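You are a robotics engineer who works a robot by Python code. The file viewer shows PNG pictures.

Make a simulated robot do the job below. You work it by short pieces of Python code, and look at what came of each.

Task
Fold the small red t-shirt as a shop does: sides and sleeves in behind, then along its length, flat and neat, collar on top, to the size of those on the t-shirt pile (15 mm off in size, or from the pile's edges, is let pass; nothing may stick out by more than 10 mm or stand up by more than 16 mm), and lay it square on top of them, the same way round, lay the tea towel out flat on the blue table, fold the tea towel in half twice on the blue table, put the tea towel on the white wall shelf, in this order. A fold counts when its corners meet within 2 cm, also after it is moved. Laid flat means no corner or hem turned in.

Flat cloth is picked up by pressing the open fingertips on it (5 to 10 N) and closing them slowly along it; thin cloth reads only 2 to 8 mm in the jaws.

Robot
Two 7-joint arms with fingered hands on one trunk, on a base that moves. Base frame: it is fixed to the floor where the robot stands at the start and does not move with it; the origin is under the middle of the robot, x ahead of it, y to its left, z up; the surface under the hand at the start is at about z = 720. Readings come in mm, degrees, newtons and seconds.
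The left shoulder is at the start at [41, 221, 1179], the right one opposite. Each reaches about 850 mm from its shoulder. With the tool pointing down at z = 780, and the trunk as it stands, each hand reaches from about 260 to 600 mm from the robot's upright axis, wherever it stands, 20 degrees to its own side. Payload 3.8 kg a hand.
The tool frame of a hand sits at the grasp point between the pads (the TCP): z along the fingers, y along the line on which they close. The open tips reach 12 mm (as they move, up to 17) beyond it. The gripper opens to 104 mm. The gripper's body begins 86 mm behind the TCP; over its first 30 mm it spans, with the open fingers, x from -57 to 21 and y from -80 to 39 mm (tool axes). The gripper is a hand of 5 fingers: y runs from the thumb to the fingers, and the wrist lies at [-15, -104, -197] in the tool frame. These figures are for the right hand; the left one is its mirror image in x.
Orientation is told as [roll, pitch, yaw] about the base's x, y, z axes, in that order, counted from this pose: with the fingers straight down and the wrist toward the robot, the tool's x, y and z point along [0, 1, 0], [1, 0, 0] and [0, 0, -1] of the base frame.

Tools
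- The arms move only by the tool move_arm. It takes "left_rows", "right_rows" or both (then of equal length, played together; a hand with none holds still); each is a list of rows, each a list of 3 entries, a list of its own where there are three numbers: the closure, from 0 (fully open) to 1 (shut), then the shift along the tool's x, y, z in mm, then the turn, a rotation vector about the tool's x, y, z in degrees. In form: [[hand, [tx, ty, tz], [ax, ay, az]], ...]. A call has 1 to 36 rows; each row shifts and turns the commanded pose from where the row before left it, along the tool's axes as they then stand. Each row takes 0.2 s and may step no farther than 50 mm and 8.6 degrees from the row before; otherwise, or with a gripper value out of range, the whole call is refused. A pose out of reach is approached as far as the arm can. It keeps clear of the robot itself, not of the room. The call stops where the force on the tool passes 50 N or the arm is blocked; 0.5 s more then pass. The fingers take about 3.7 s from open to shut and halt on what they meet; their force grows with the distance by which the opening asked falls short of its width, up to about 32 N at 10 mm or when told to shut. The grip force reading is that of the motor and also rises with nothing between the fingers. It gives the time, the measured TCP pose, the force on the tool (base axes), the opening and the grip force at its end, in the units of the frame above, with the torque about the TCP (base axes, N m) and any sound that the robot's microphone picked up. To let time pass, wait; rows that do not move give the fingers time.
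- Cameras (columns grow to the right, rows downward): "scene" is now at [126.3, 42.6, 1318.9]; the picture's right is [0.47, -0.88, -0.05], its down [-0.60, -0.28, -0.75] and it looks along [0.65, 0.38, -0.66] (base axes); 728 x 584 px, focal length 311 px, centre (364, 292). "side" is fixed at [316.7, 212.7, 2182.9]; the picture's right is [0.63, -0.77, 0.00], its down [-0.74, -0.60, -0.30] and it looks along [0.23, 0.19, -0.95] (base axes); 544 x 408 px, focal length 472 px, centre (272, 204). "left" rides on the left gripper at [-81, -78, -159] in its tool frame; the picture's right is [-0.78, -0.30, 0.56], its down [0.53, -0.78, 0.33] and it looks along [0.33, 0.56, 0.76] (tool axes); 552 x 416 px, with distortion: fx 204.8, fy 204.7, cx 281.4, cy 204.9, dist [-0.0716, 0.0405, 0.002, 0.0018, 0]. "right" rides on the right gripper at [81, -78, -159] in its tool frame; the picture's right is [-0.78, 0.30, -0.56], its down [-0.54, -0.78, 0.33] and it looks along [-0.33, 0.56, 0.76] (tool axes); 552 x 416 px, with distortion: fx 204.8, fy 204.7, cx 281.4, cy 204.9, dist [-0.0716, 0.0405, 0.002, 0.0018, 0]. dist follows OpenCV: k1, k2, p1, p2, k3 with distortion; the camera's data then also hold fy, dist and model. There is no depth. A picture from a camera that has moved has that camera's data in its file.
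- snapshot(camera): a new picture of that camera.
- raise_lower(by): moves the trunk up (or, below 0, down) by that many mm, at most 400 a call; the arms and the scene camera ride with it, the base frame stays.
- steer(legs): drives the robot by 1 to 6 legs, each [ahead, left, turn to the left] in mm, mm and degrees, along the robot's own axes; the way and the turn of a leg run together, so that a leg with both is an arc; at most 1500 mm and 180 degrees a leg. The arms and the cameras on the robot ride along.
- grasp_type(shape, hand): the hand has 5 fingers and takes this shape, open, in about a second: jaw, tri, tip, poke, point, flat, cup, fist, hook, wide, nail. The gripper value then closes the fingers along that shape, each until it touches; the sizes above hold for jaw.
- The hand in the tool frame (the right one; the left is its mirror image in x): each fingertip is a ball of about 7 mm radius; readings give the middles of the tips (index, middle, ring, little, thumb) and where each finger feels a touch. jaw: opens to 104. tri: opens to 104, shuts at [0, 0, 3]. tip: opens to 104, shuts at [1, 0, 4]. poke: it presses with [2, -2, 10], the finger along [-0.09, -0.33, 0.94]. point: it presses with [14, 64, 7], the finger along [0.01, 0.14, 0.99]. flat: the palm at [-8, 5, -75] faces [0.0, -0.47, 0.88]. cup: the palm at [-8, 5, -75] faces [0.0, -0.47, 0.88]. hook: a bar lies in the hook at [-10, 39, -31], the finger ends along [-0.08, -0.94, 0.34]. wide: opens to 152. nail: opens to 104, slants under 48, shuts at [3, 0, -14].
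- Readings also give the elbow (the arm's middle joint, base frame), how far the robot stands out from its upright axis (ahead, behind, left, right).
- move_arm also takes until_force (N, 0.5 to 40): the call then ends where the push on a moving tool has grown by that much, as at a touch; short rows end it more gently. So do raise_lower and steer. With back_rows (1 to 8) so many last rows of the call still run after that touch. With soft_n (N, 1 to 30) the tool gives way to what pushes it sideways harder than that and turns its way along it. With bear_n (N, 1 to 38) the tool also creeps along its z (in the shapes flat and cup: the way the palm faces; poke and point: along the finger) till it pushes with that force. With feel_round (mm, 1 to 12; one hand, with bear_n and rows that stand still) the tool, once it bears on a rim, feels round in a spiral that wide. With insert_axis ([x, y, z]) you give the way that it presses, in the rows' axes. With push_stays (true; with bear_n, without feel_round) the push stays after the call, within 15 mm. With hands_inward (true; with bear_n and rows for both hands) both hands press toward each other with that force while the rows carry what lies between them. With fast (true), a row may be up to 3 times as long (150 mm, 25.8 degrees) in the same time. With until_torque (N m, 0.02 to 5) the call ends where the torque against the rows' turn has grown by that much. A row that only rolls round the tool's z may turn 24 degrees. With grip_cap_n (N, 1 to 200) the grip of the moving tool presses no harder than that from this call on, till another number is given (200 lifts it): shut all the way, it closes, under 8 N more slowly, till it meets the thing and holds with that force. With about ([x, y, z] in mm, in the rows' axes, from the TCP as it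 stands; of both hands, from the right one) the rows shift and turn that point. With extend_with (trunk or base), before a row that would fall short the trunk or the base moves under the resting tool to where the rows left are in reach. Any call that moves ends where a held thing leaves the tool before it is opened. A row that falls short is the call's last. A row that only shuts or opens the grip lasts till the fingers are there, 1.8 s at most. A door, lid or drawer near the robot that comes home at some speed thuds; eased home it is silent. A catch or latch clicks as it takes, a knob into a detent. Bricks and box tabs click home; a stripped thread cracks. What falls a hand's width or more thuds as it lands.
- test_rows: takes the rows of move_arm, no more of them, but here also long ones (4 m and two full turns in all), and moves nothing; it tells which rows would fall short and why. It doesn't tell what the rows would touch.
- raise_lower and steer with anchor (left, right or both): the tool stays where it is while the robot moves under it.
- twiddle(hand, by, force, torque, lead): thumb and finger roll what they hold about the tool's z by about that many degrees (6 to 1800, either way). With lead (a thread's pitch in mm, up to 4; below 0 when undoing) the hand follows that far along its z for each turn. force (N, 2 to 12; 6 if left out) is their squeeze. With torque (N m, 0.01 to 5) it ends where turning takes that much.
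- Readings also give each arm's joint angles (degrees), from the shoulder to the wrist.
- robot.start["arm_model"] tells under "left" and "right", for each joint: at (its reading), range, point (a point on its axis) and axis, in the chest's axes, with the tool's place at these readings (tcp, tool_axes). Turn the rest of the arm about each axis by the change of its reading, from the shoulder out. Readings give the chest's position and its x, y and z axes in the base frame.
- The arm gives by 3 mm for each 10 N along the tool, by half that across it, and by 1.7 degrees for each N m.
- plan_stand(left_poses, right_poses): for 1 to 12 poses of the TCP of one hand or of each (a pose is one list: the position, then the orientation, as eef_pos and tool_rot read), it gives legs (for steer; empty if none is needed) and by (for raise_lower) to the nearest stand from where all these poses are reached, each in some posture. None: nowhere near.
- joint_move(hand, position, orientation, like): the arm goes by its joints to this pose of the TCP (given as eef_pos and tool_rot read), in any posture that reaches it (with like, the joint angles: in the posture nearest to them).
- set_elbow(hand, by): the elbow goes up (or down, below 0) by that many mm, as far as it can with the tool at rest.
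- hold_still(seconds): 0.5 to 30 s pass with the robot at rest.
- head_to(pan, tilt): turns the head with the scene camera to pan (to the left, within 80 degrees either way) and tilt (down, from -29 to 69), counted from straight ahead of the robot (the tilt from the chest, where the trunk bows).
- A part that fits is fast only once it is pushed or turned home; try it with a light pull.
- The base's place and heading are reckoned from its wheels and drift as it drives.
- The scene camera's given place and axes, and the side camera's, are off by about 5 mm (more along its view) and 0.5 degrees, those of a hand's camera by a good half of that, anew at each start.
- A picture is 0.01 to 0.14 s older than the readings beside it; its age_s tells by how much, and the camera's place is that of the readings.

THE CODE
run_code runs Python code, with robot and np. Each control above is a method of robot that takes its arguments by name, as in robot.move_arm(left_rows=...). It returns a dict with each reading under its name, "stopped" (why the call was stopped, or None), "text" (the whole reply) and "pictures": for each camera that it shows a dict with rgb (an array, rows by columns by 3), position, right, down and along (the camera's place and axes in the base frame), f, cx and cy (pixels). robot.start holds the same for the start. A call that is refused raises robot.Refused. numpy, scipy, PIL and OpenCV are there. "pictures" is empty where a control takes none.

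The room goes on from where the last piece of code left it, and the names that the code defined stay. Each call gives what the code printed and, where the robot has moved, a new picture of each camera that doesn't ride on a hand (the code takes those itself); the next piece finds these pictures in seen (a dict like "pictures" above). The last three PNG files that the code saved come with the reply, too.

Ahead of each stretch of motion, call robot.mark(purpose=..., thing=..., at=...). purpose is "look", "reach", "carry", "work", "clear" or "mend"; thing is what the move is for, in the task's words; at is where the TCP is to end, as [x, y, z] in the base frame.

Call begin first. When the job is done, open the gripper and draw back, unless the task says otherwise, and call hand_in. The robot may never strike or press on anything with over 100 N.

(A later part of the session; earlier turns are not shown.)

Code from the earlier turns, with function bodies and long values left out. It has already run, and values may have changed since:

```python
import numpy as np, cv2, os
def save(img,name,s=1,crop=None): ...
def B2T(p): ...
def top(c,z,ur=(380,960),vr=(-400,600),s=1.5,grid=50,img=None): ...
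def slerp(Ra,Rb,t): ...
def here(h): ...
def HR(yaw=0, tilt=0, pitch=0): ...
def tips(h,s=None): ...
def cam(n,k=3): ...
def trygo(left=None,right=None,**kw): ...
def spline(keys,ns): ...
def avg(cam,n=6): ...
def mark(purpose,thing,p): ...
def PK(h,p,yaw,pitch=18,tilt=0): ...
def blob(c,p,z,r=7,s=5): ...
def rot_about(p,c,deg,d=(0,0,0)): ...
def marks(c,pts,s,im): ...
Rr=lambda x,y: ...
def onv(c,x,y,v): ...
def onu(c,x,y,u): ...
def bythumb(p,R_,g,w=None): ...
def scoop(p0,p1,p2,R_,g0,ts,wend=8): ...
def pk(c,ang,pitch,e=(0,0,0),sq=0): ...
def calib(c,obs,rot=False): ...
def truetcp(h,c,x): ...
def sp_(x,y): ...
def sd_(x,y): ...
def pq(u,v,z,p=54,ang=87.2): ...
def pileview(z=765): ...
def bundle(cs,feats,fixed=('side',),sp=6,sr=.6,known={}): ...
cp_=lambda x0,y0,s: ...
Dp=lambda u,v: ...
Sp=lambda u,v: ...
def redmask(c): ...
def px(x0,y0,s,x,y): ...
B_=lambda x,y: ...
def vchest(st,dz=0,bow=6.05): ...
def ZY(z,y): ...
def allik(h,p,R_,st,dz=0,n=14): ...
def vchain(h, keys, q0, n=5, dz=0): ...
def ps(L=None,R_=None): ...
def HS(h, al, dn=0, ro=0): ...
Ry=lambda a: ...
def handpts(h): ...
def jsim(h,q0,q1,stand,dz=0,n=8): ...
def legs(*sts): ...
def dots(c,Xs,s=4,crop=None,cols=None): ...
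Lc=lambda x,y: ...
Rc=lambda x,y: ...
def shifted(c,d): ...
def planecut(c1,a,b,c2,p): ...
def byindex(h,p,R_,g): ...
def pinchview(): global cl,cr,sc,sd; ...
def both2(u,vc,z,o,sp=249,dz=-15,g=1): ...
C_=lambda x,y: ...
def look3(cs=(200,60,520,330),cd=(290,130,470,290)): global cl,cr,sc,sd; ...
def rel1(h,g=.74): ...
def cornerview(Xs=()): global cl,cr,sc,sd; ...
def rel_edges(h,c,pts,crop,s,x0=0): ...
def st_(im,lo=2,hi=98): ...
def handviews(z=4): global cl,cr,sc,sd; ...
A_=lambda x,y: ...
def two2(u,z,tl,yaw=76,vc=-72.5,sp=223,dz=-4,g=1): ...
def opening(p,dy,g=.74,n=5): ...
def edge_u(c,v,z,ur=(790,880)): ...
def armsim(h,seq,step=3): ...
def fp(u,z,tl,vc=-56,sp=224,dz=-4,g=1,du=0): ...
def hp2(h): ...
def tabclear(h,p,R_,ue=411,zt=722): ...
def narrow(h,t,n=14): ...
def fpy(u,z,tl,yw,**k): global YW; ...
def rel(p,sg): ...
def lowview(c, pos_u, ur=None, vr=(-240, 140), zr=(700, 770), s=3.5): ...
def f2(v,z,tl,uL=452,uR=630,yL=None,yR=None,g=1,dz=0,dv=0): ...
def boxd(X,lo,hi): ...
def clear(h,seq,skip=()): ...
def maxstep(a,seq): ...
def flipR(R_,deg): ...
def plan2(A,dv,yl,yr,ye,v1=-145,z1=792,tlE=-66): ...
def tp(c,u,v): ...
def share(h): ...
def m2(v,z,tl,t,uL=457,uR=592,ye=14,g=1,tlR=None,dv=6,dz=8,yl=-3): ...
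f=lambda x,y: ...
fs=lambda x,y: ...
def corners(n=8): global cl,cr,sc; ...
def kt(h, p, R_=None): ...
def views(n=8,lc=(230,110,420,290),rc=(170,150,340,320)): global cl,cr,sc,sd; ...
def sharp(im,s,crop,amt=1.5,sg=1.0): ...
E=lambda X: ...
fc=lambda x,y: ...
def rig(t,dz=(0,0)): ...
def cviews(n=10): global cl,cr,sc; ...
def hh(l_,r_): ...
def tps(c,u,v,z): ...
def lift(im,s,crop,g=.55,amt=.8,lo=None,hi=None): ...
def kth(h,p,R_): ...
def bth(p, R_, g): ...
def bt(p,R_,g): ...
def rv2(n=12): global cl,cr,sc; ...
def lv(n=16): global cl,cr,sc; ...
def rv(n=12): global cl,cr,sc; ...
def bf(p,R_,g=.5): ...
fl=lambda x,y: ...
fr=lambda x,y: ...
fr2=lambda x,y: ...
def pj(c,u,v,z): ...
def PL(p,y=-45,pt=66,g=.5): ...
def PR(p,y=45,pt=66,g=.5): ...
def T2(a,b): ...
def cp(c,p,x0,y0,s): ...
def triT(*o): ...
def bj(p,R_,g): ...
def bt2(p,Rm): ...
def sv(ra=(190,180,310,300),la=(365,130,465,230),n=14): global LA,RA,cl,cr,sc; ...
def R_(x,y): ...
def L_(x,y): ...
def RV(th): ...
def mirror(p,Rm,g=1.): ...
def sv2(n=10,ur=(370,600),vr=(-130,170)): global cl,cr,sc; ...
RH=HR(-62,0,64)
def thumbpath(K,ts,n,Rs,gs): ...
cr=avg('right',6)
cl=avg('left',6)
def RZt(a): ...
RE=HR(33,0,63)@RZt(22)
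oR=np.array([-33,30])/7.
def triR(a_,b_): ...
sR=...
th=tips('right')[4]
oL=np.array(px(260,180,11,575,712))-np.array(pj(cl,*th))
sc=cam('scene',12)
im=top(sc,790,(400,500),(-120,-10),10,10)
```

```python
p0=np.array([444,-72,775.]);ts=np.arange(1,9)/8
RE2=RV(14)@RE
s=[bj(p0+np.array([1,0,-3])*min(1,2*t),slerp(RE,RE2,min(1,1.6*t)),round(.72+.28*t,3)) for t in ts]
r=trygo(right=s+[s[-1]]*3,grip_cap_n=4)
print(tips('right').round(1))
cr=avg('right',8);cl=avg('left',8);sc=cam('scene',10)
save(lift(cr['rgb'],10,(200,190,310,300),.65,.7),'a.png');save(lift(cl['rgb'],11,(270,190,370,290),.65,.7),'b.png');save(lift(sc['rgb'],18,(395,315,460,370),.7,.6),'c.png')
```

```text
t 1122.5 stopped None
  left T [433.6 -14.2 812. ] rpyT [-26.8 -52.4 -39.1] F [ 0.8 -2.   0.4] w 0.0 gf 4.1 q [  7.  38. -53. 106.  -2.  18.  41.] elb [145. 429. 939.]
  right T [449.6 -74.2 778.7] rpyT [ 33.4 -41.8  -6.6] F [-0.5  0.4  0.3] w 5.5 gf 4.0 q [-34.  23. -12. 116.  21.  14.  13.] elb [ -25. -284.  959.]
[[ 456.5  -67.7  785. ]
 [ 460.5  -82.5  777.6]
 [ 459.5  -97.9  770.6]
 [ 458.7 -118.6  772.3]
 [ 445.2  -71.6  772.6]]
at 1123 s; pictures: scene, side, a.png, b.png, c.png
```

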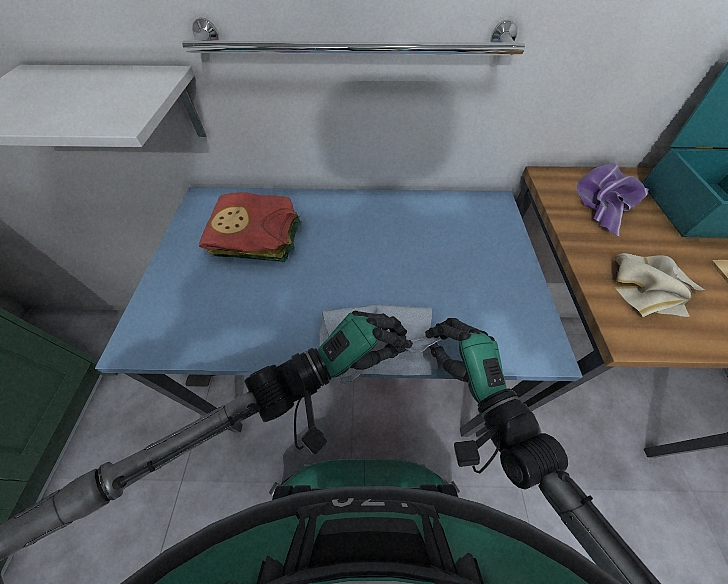

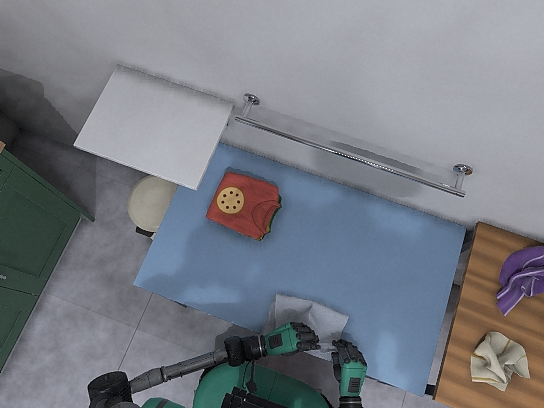

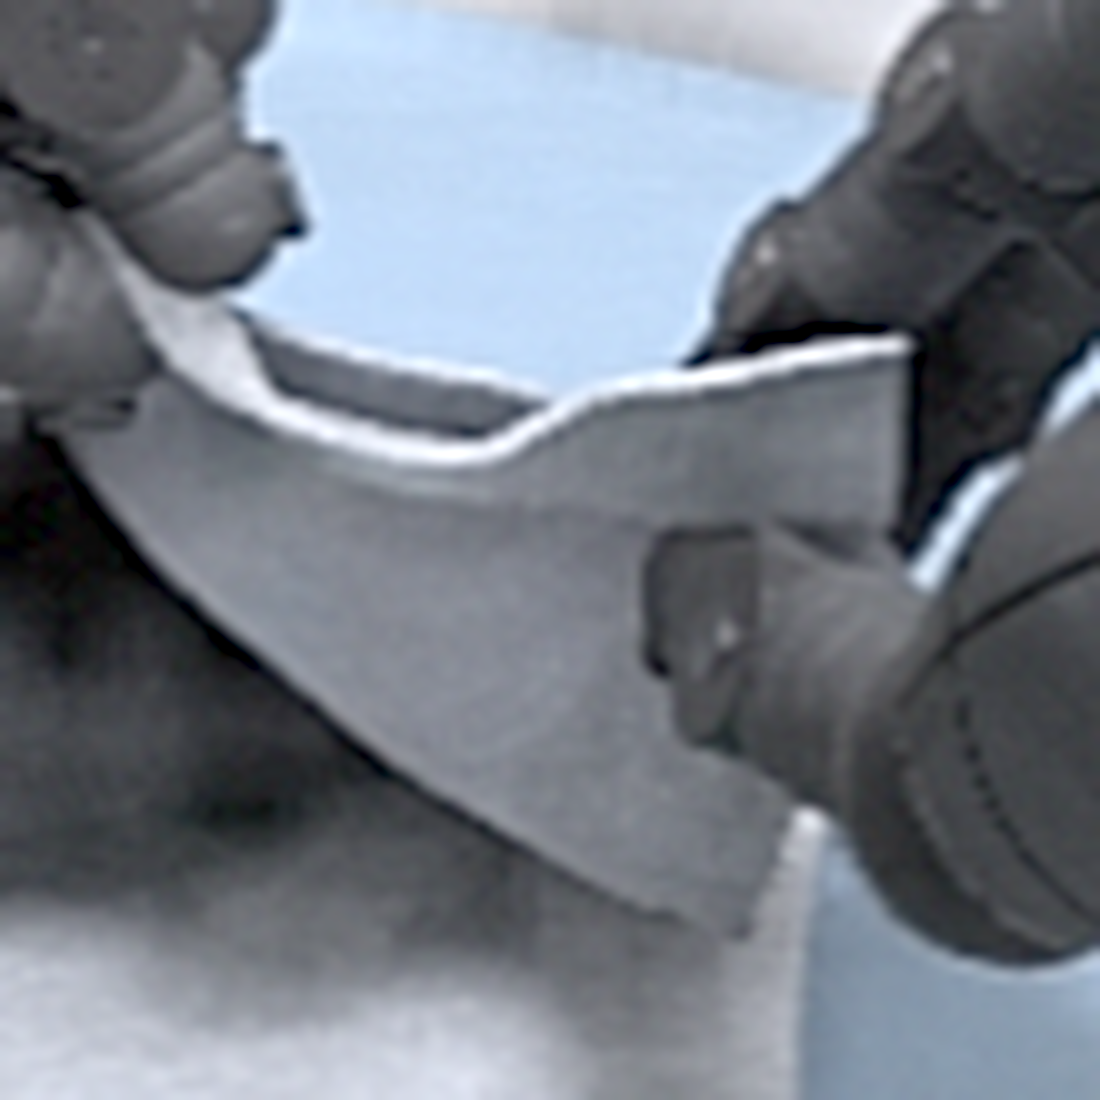

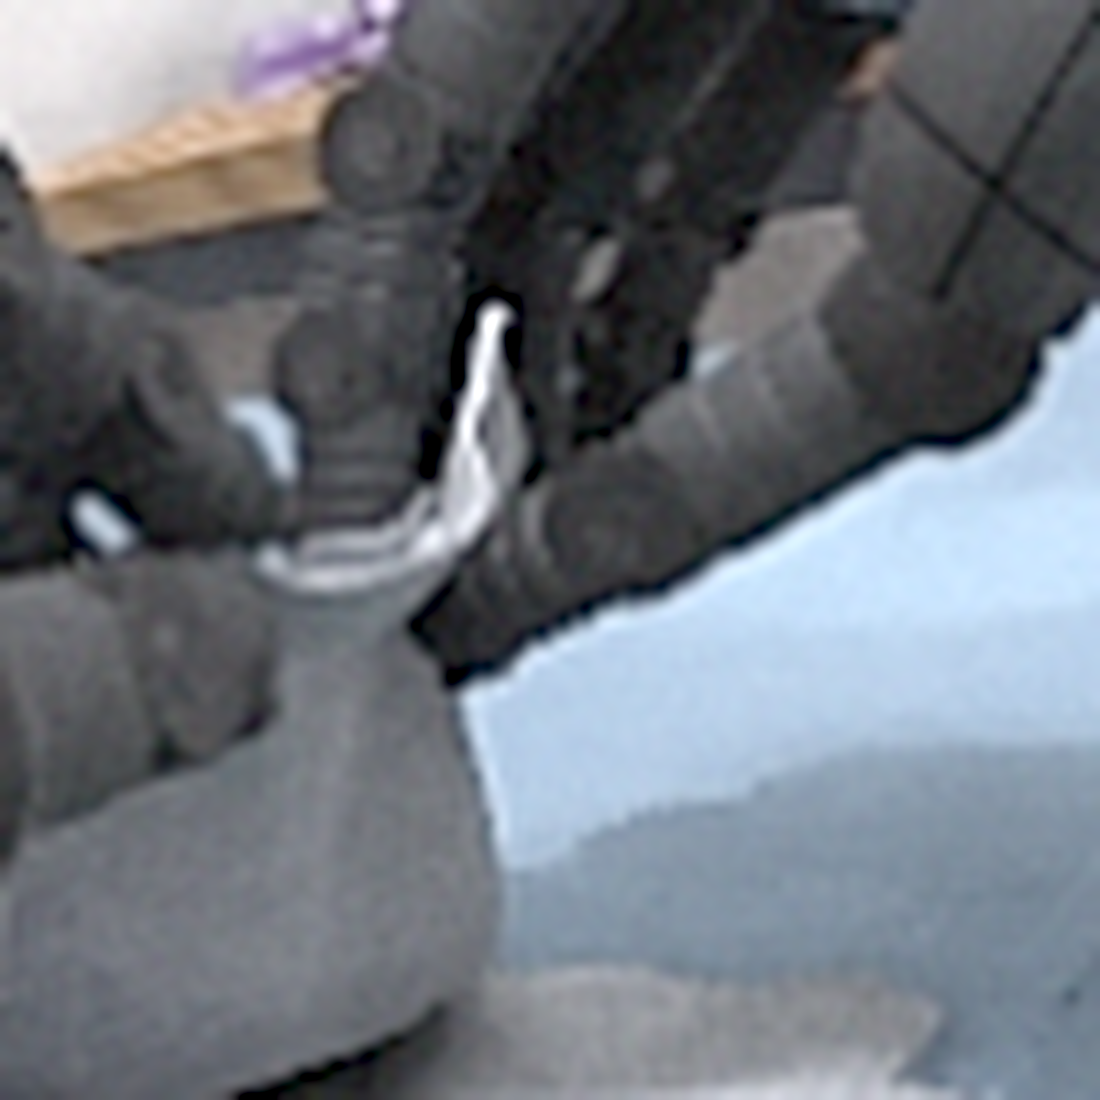

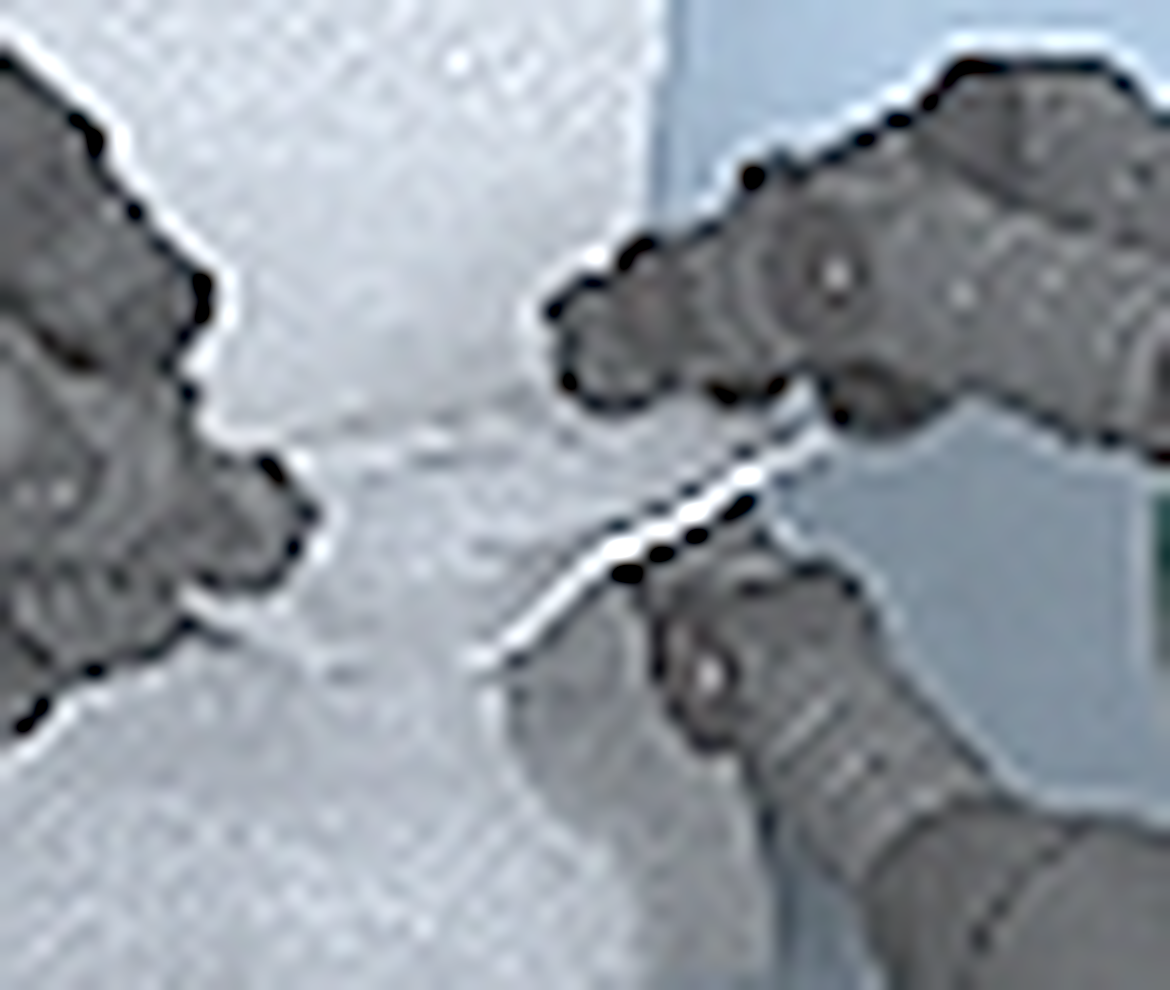

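```python
aL=here('left');aL=(aL[0],aL[1],1.);aR=here('right');aR=(aR[0],aR[1],1.)
l1=(np.array([414,-14,775.]),RV(8)@RH,1.);l2=(np.array([403,-13,739.]),RH,1.)
r1=(np.array([437,-75,763.]),RV(5)@RE,1.);r2=(np.array([425,-74,747.]),RV(-4)@RE,1.)
sL=spline([aL,l1,l2],[5,5]);sR=spline([aR,r1,r2],[5,5])
mark('work','tea towel',l2[0])
r=trygo(sL,sR,quiet=True)
p0=tips('left')[4];print(p0.round(1))
RC=HR(-42,0,64)
s=[bj(p0+np.array([-1,0,-3])*t,RH,round(1-.3*t,3)) for t in np.arange(1,6)/5]
s+=thumbpath([p0+[-1,0,-3],(396,-8,715),(384,10,706),(379,60,704),(380,108,702)],[0,.16,.36,.68,1],11,lambda t:slerp(RH,RC,t),([0,.4,1],[.7,.5,.5]))
print(maxstep(here('left'),s))
mark('reach','tea towel',s[-1][0])
r=trygo(left=s)
print(tips('left').round(1))
sv2()
```

```text
[402.8 -14.  731.3]
(np.float64(15.4), np.float64(1.8))
NOT MOVED: left hand would fall short: row 9, 10, 11, 12, 13, 14, 15, 16 (row 9: the arm would meet the robot's body; short by 10.0 mm and 2.0 degrees; the last pose is in reach with the trunk moved by -100.0 mm; with extend_with the robot looks for a place from which the rows are in reach)
left fingertips at the last pose, as now bent (base frame): [[343.0, 220.0, 734.0], [349.0, 236.0, 734.0], [350.0, 253.0, 733.0], [347.0, 271.0, 740.0], [340.0, 228.0, 724.0]]
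[[400.6 -21.7 740.9]
 [415.7 -12.7 740.4]
 [427.3   0.2 739.7]
 [435.8  15.4 747.7]
 [402.8 -14.  731.3]]
at 1125 s; pictures: scene, side, a.png, b.png, c.png
```

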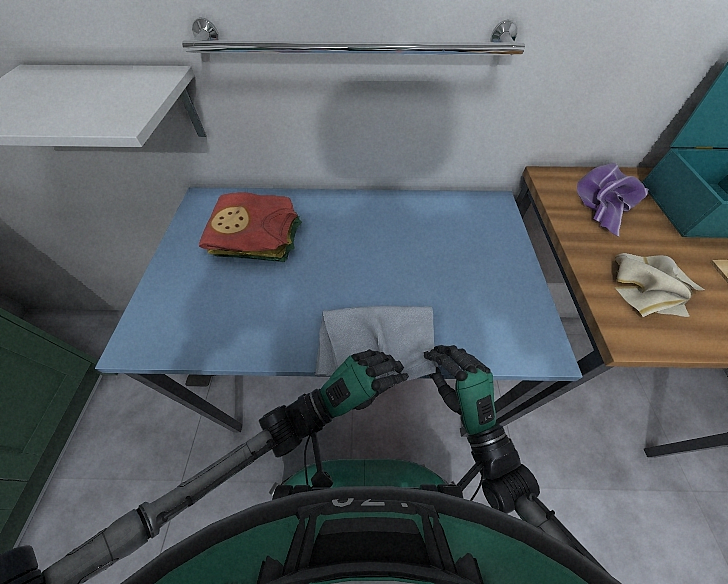

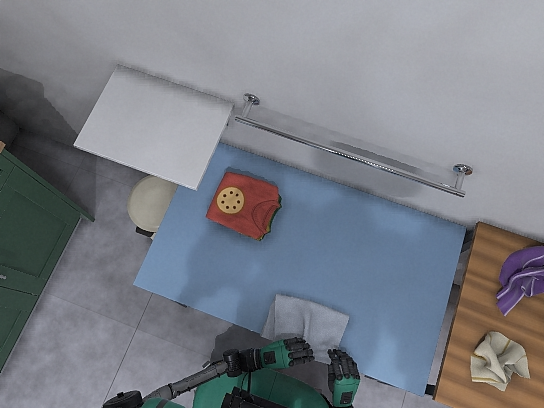

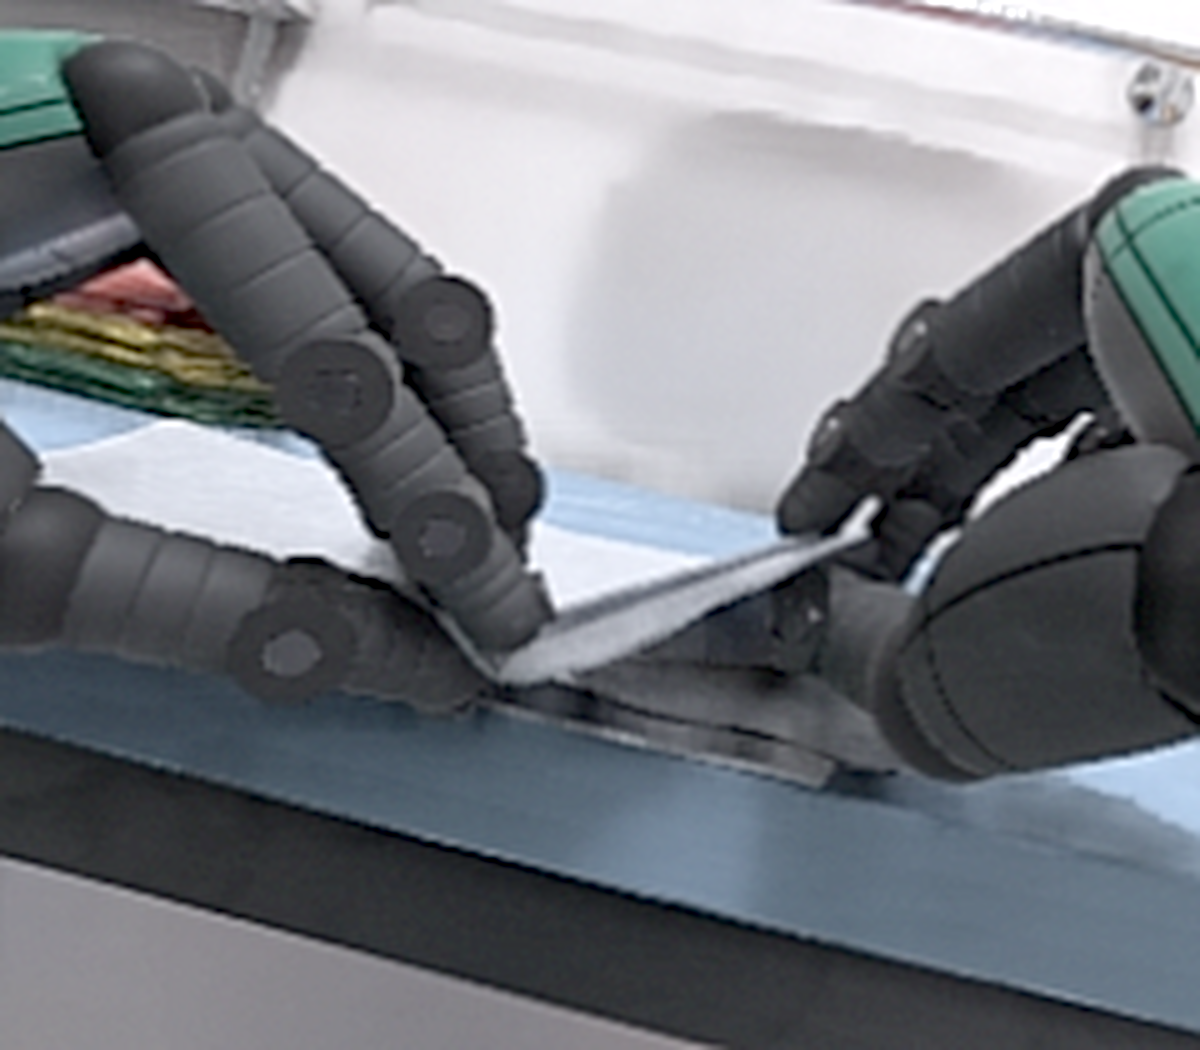

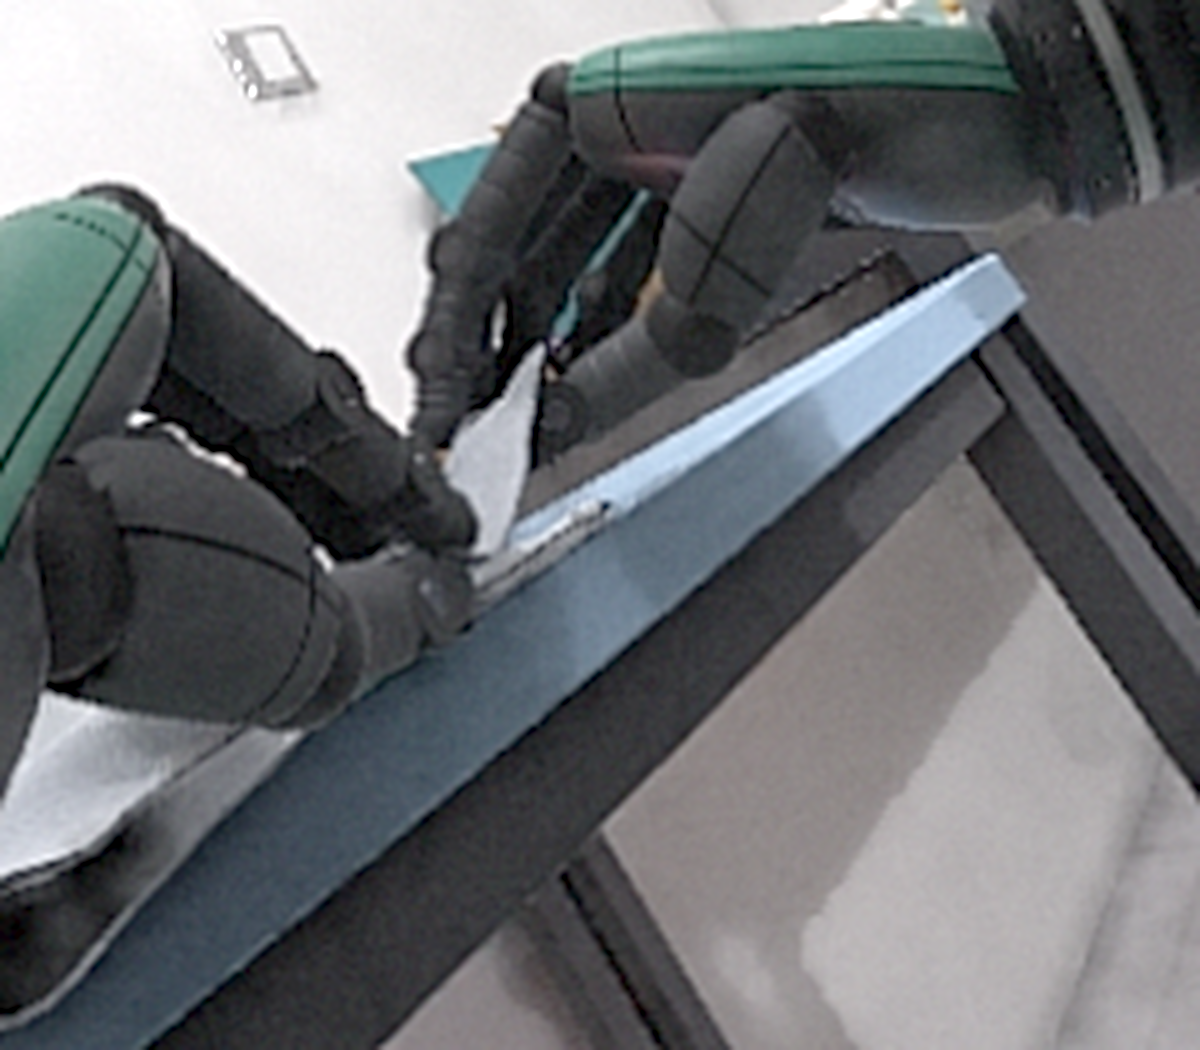

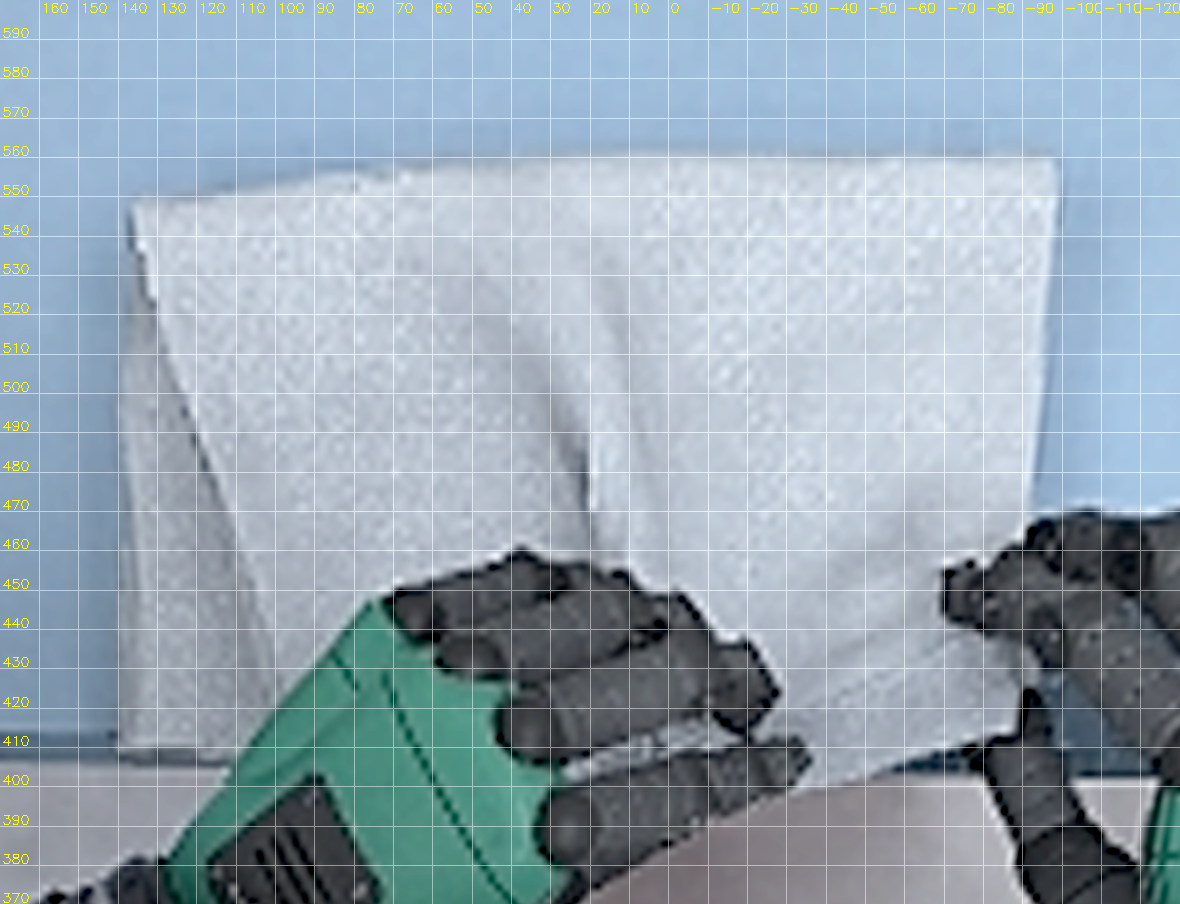

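```python
save(lift(cl['rgb'],4,(60,200,360,416),.65,.7),'b.png');save(lift(cr['rgb'],5,(0,130,220,330),.65,.7),'a.png')
sd=cam('side',8);im=top(sd,724,(350,590),(-130,170),3.8,10);save(lift(im,1,(0,0,im.shape[1],im.shape[0]),.7,0),'c.png')
print(B2T(cl['position']).round(0))
```

```text
[248. 104. 740.]
at 1125 s; pictures: b.png, a.png, c.png
```

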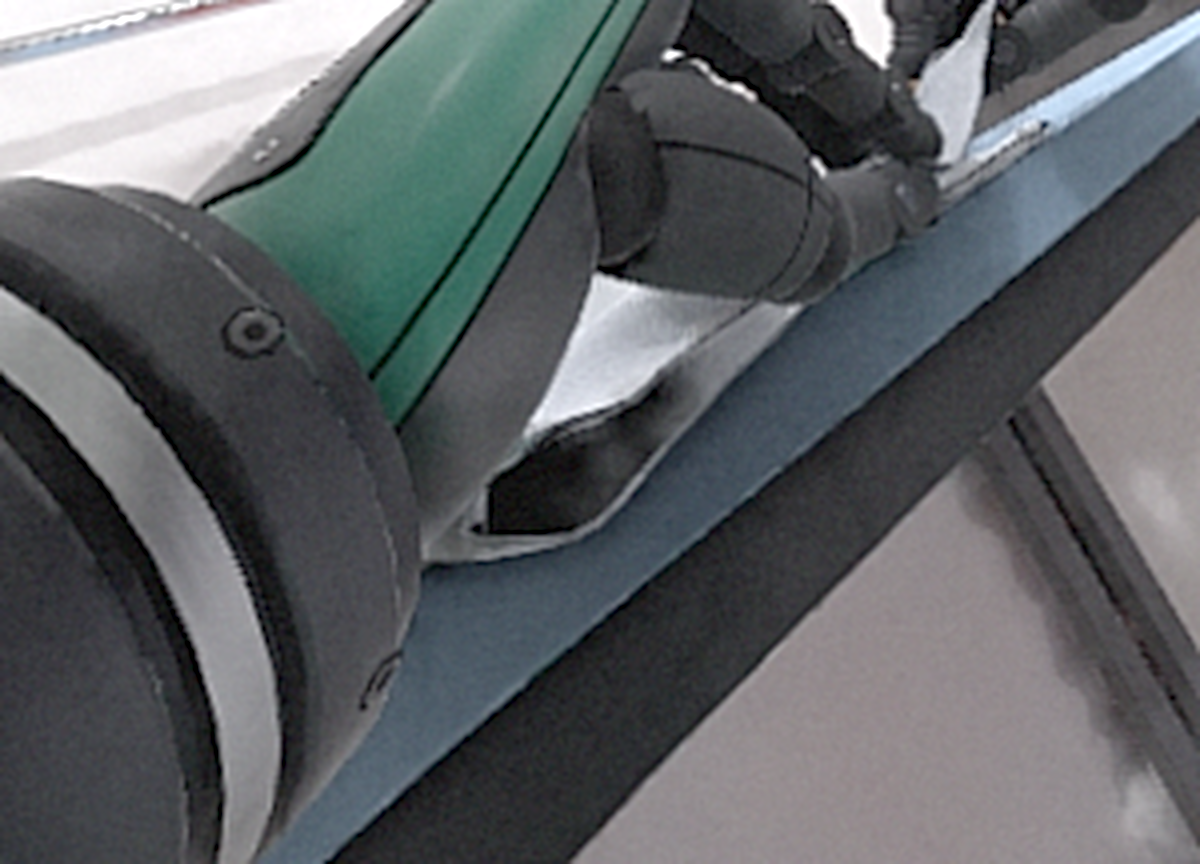

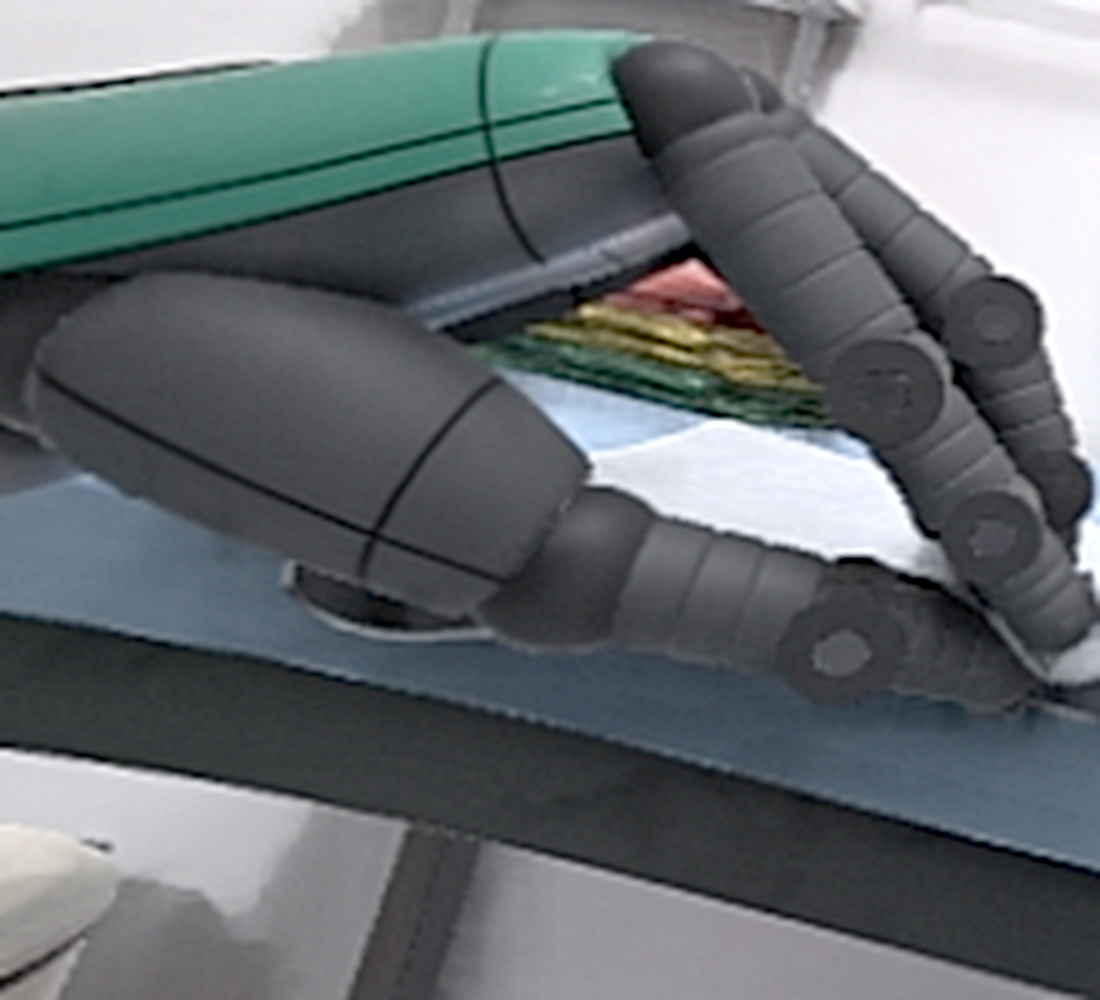

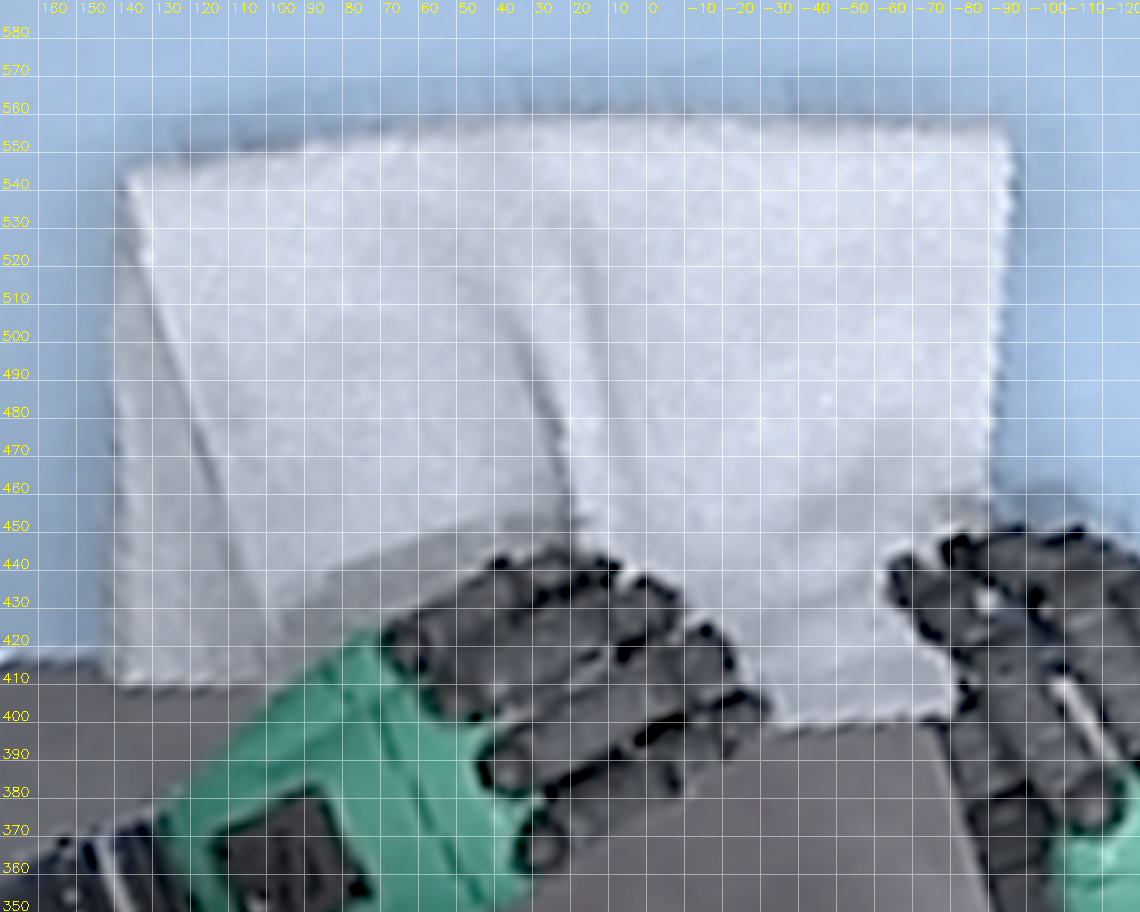

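```python
p0=tips('left')[4];RC=HR(-54,0,66)
s=[bj(p0+np.array([-2,0,-3])*t,RH,round(1-.3*t,3)) for t in np.arange(1,6)/5]
s+=thumbpath([p0+[-2,0,-3],(391,-9,719),(384,6,704),(384,40,689),(390,68,685),(399,73,686)],[0,.16,.34,.6,.84,1],12,lambda t:slerp(RH,RC,max(0,(t-.5)*2)),([0,.55,1],[.7,.3,.3]))
print(maxstep(here('left'),s),[int((p[0]+p[1]@np.array([-81,-78,-159]))[0]) for p in s])
mark('reach','tea towel',s[-1][0])
r=trygo(left=s)
print(tips('left').round(1))
sv2()
```

```text
(np.float64(12.4), np.float64(1.4)) [248, 248, 249, 249, 249, 245, 240, 237, 235, 235, 235, 234, 233, 232, 233, 235, 238]
t 1128.8 stopped None
  left T [408.6  61.  726. ] rpyT [  1.  -66.1 -54.8] F [ 0.8 -2.4  0.8] w 71.0 gf 0.0 q [ -6.  30. -42.  84.  -4.  50.  16.] elb [ 87. 399. 923.]
  right T [424.6 -73.6 746.8] rpyT [ 37.9 -59.8  -9.8] F [-0.6  0.6  0.2] w 5.5 gf 4.3 q [-29.  23. -20.  95.  14.  47.  13.] elb [  -4. -278.  943.]
[[416.2  40.2 763.6]
 [429.7  50.  763.7]
 [440.9  61.4 766.5]
 [447.7  81.4 773.8]
 [400.1  74.5 684.8]]
at 1129 s; pictures: scene, side, a.png, b.png, c.png
```

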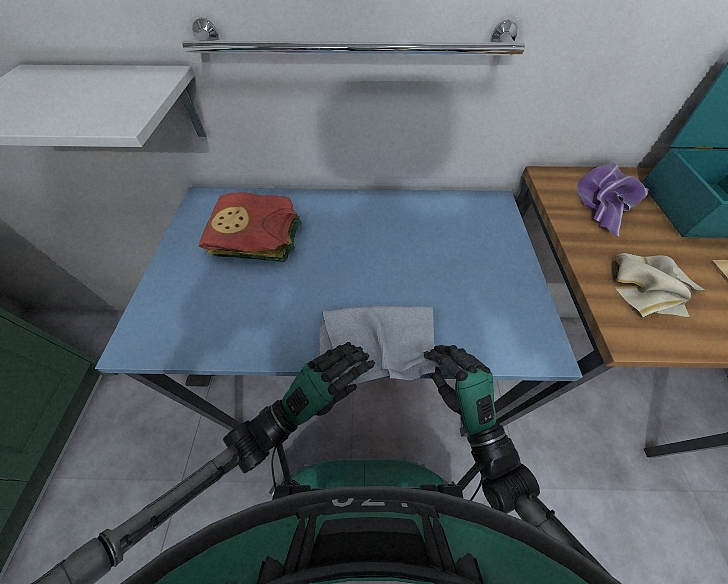

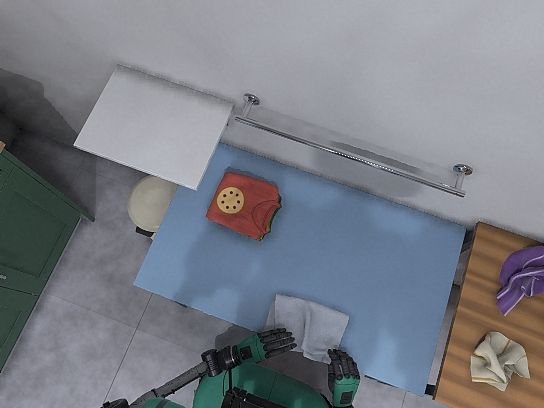

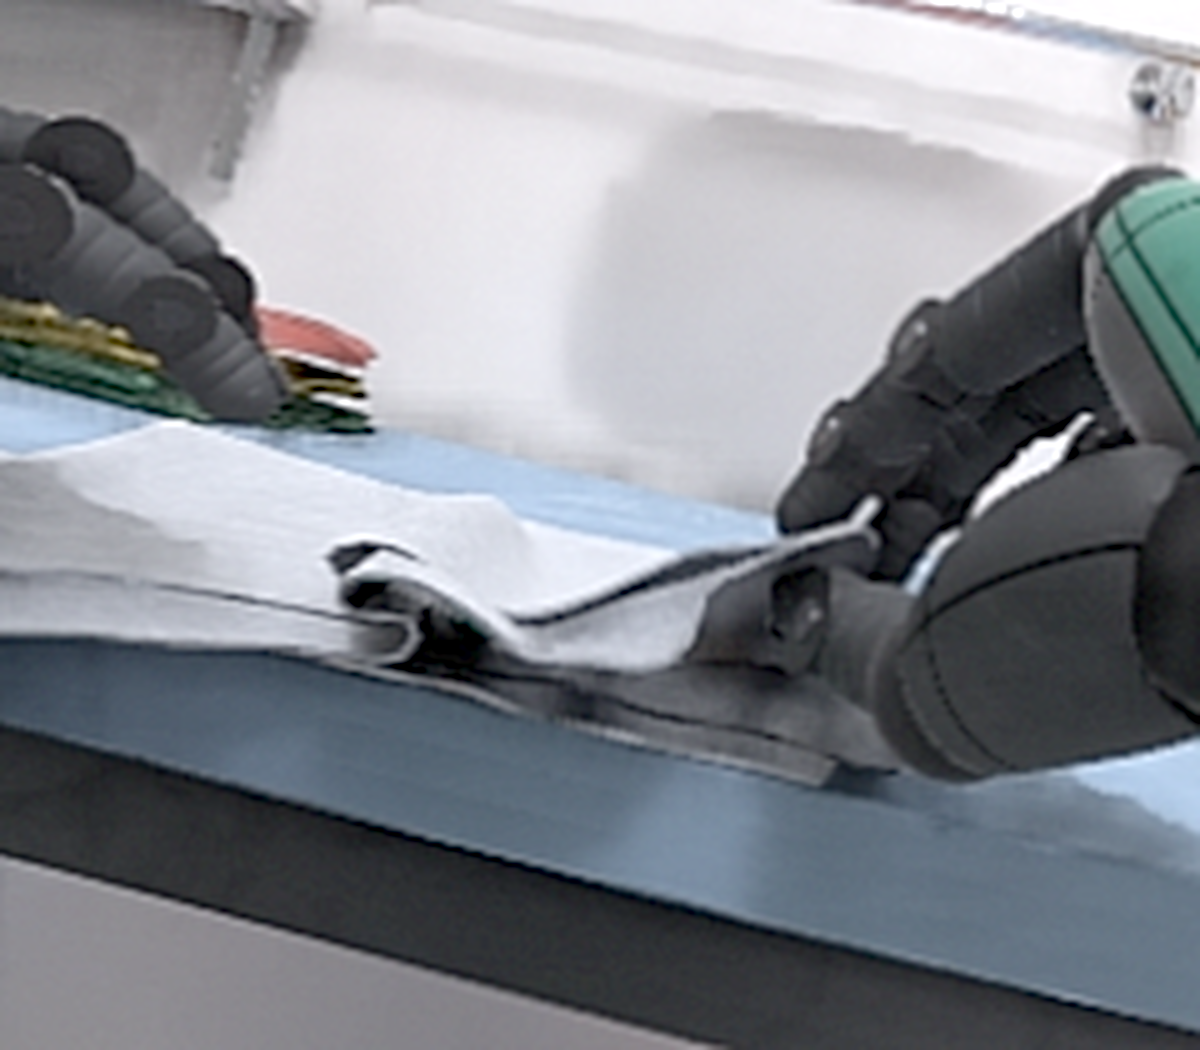

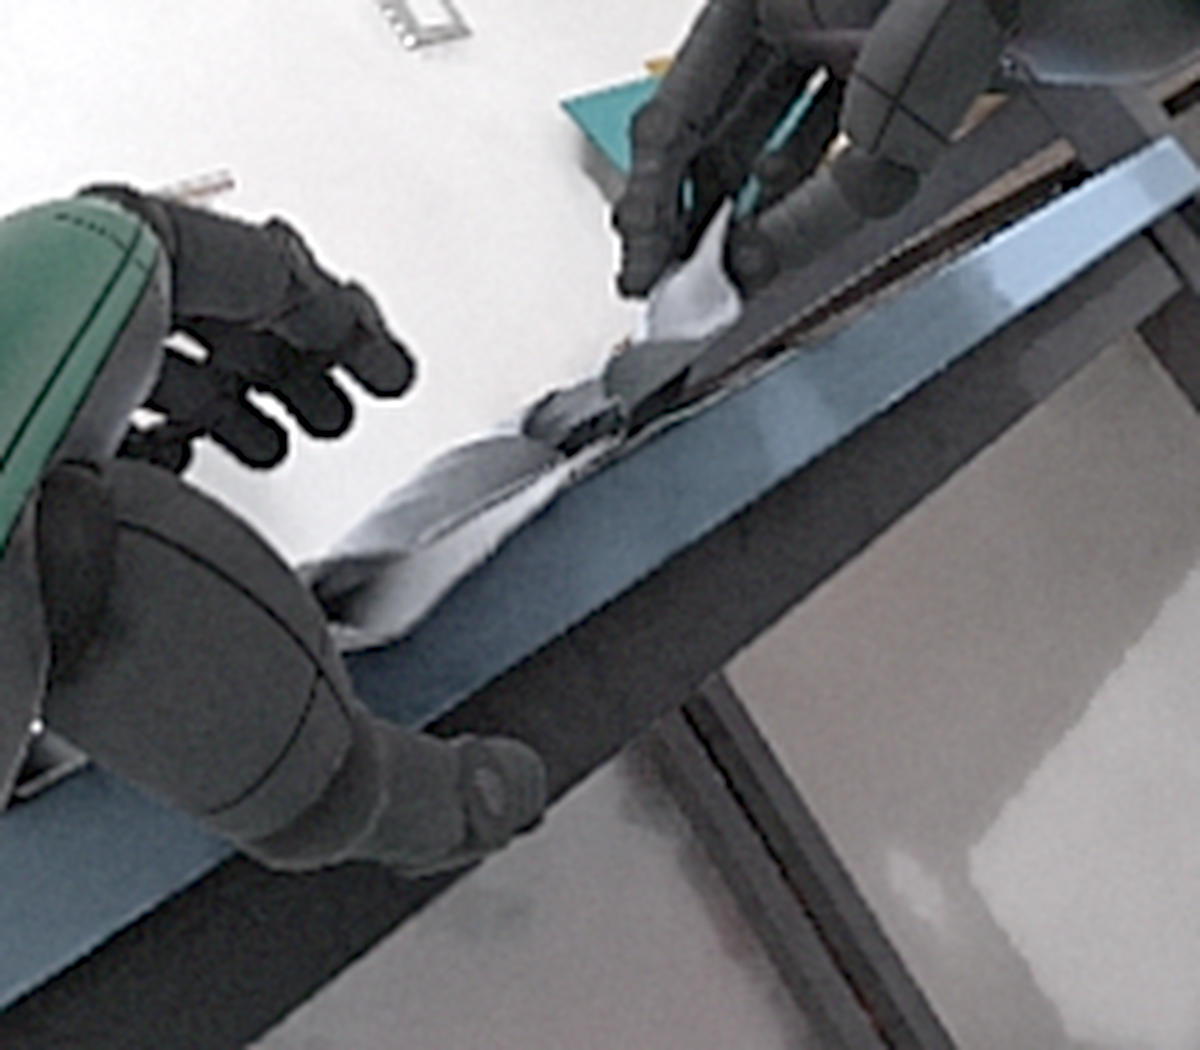

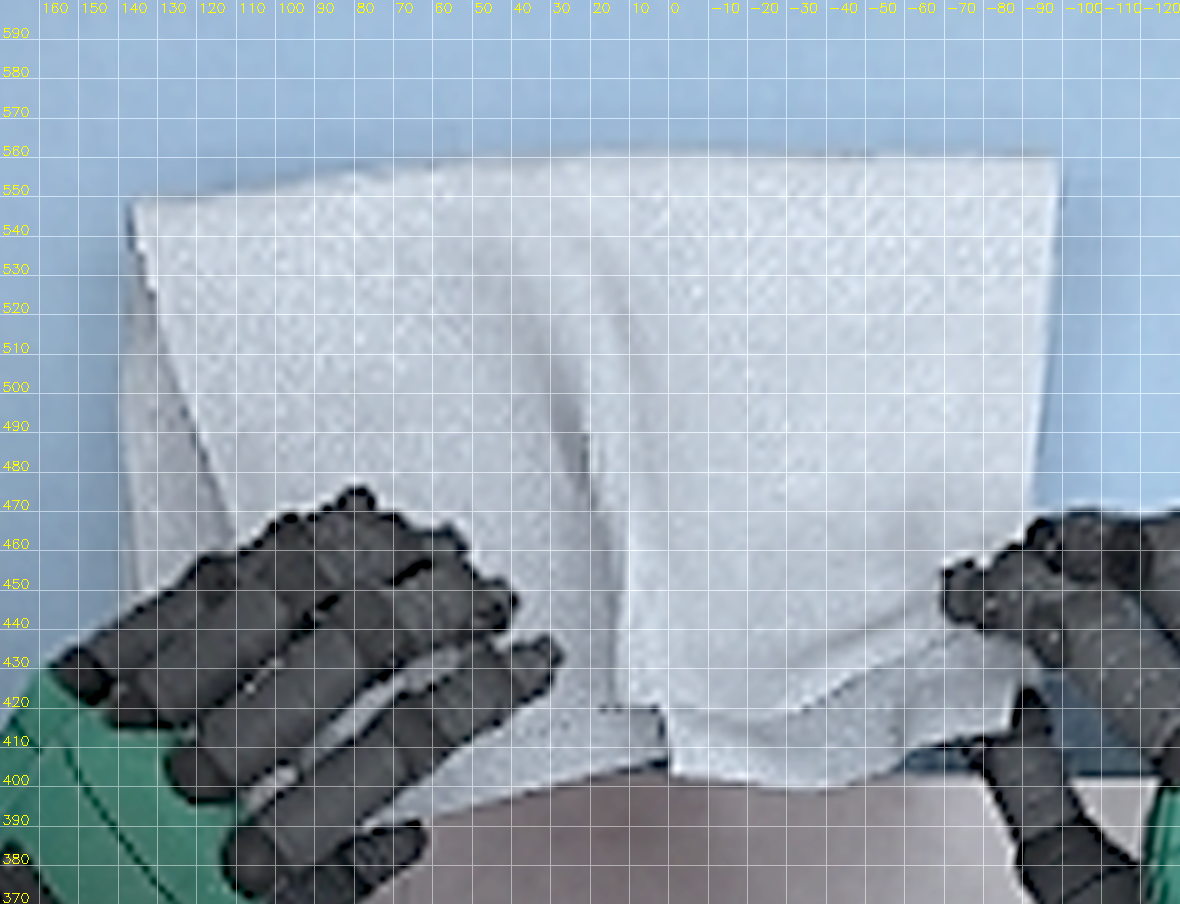

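```python
s=thumbpath([tips('left')[4],(401.5,76,700),(402,76,714),(403,76,724),(405,76,729)],[0,.25,.5,.75,1],16,RC,([0,.5,1],[.3,.66,1]))
mark('reach','tea towel',s[-1][0])
r=trygo(left=s+[s[-1]]*3,grip_cap_n=4)
print(tips('left').round(1))
cr=avg('right',8);cl=avg('left',8);sc=cam('scene',6)
save(lift(cr['rgb'],7,(40,160,200,300),.65,.7),'a.png');save(lift(cl['rgb'],7,(220,170,380,320),.65,.7),'b.png')
```

```text
t 1133.9 stopped None
  left T [404.9  75.5 737.4] rpyT [ -0.  -65.8 -53.9] F [ 0.6 -2.3  0.9] w 0.0 gf 2.8 q [ -8.  33. -40.  88.  -3.  50.  17.] elb [ 80. 415. 932.]
  right T [424.5 -73.7 746.8] rpyT [ 37.9 -59.8  -9.8] F [-0.7  0.5  0.4] w 5.5 gf 4.0 q [-29.  23. -20.  95.  14.  47.  13.] elb [  -4. -278.  943.]
[[403.3  66.5 738.9]
 [416.8  77.2 737.6]
 [426.5  91.5 737. ]
 [432.8 108.5 744.1]
 [405.1  75.4 727.7]]
at 1134 s; pictures: scene, side, a.png, b.png
```

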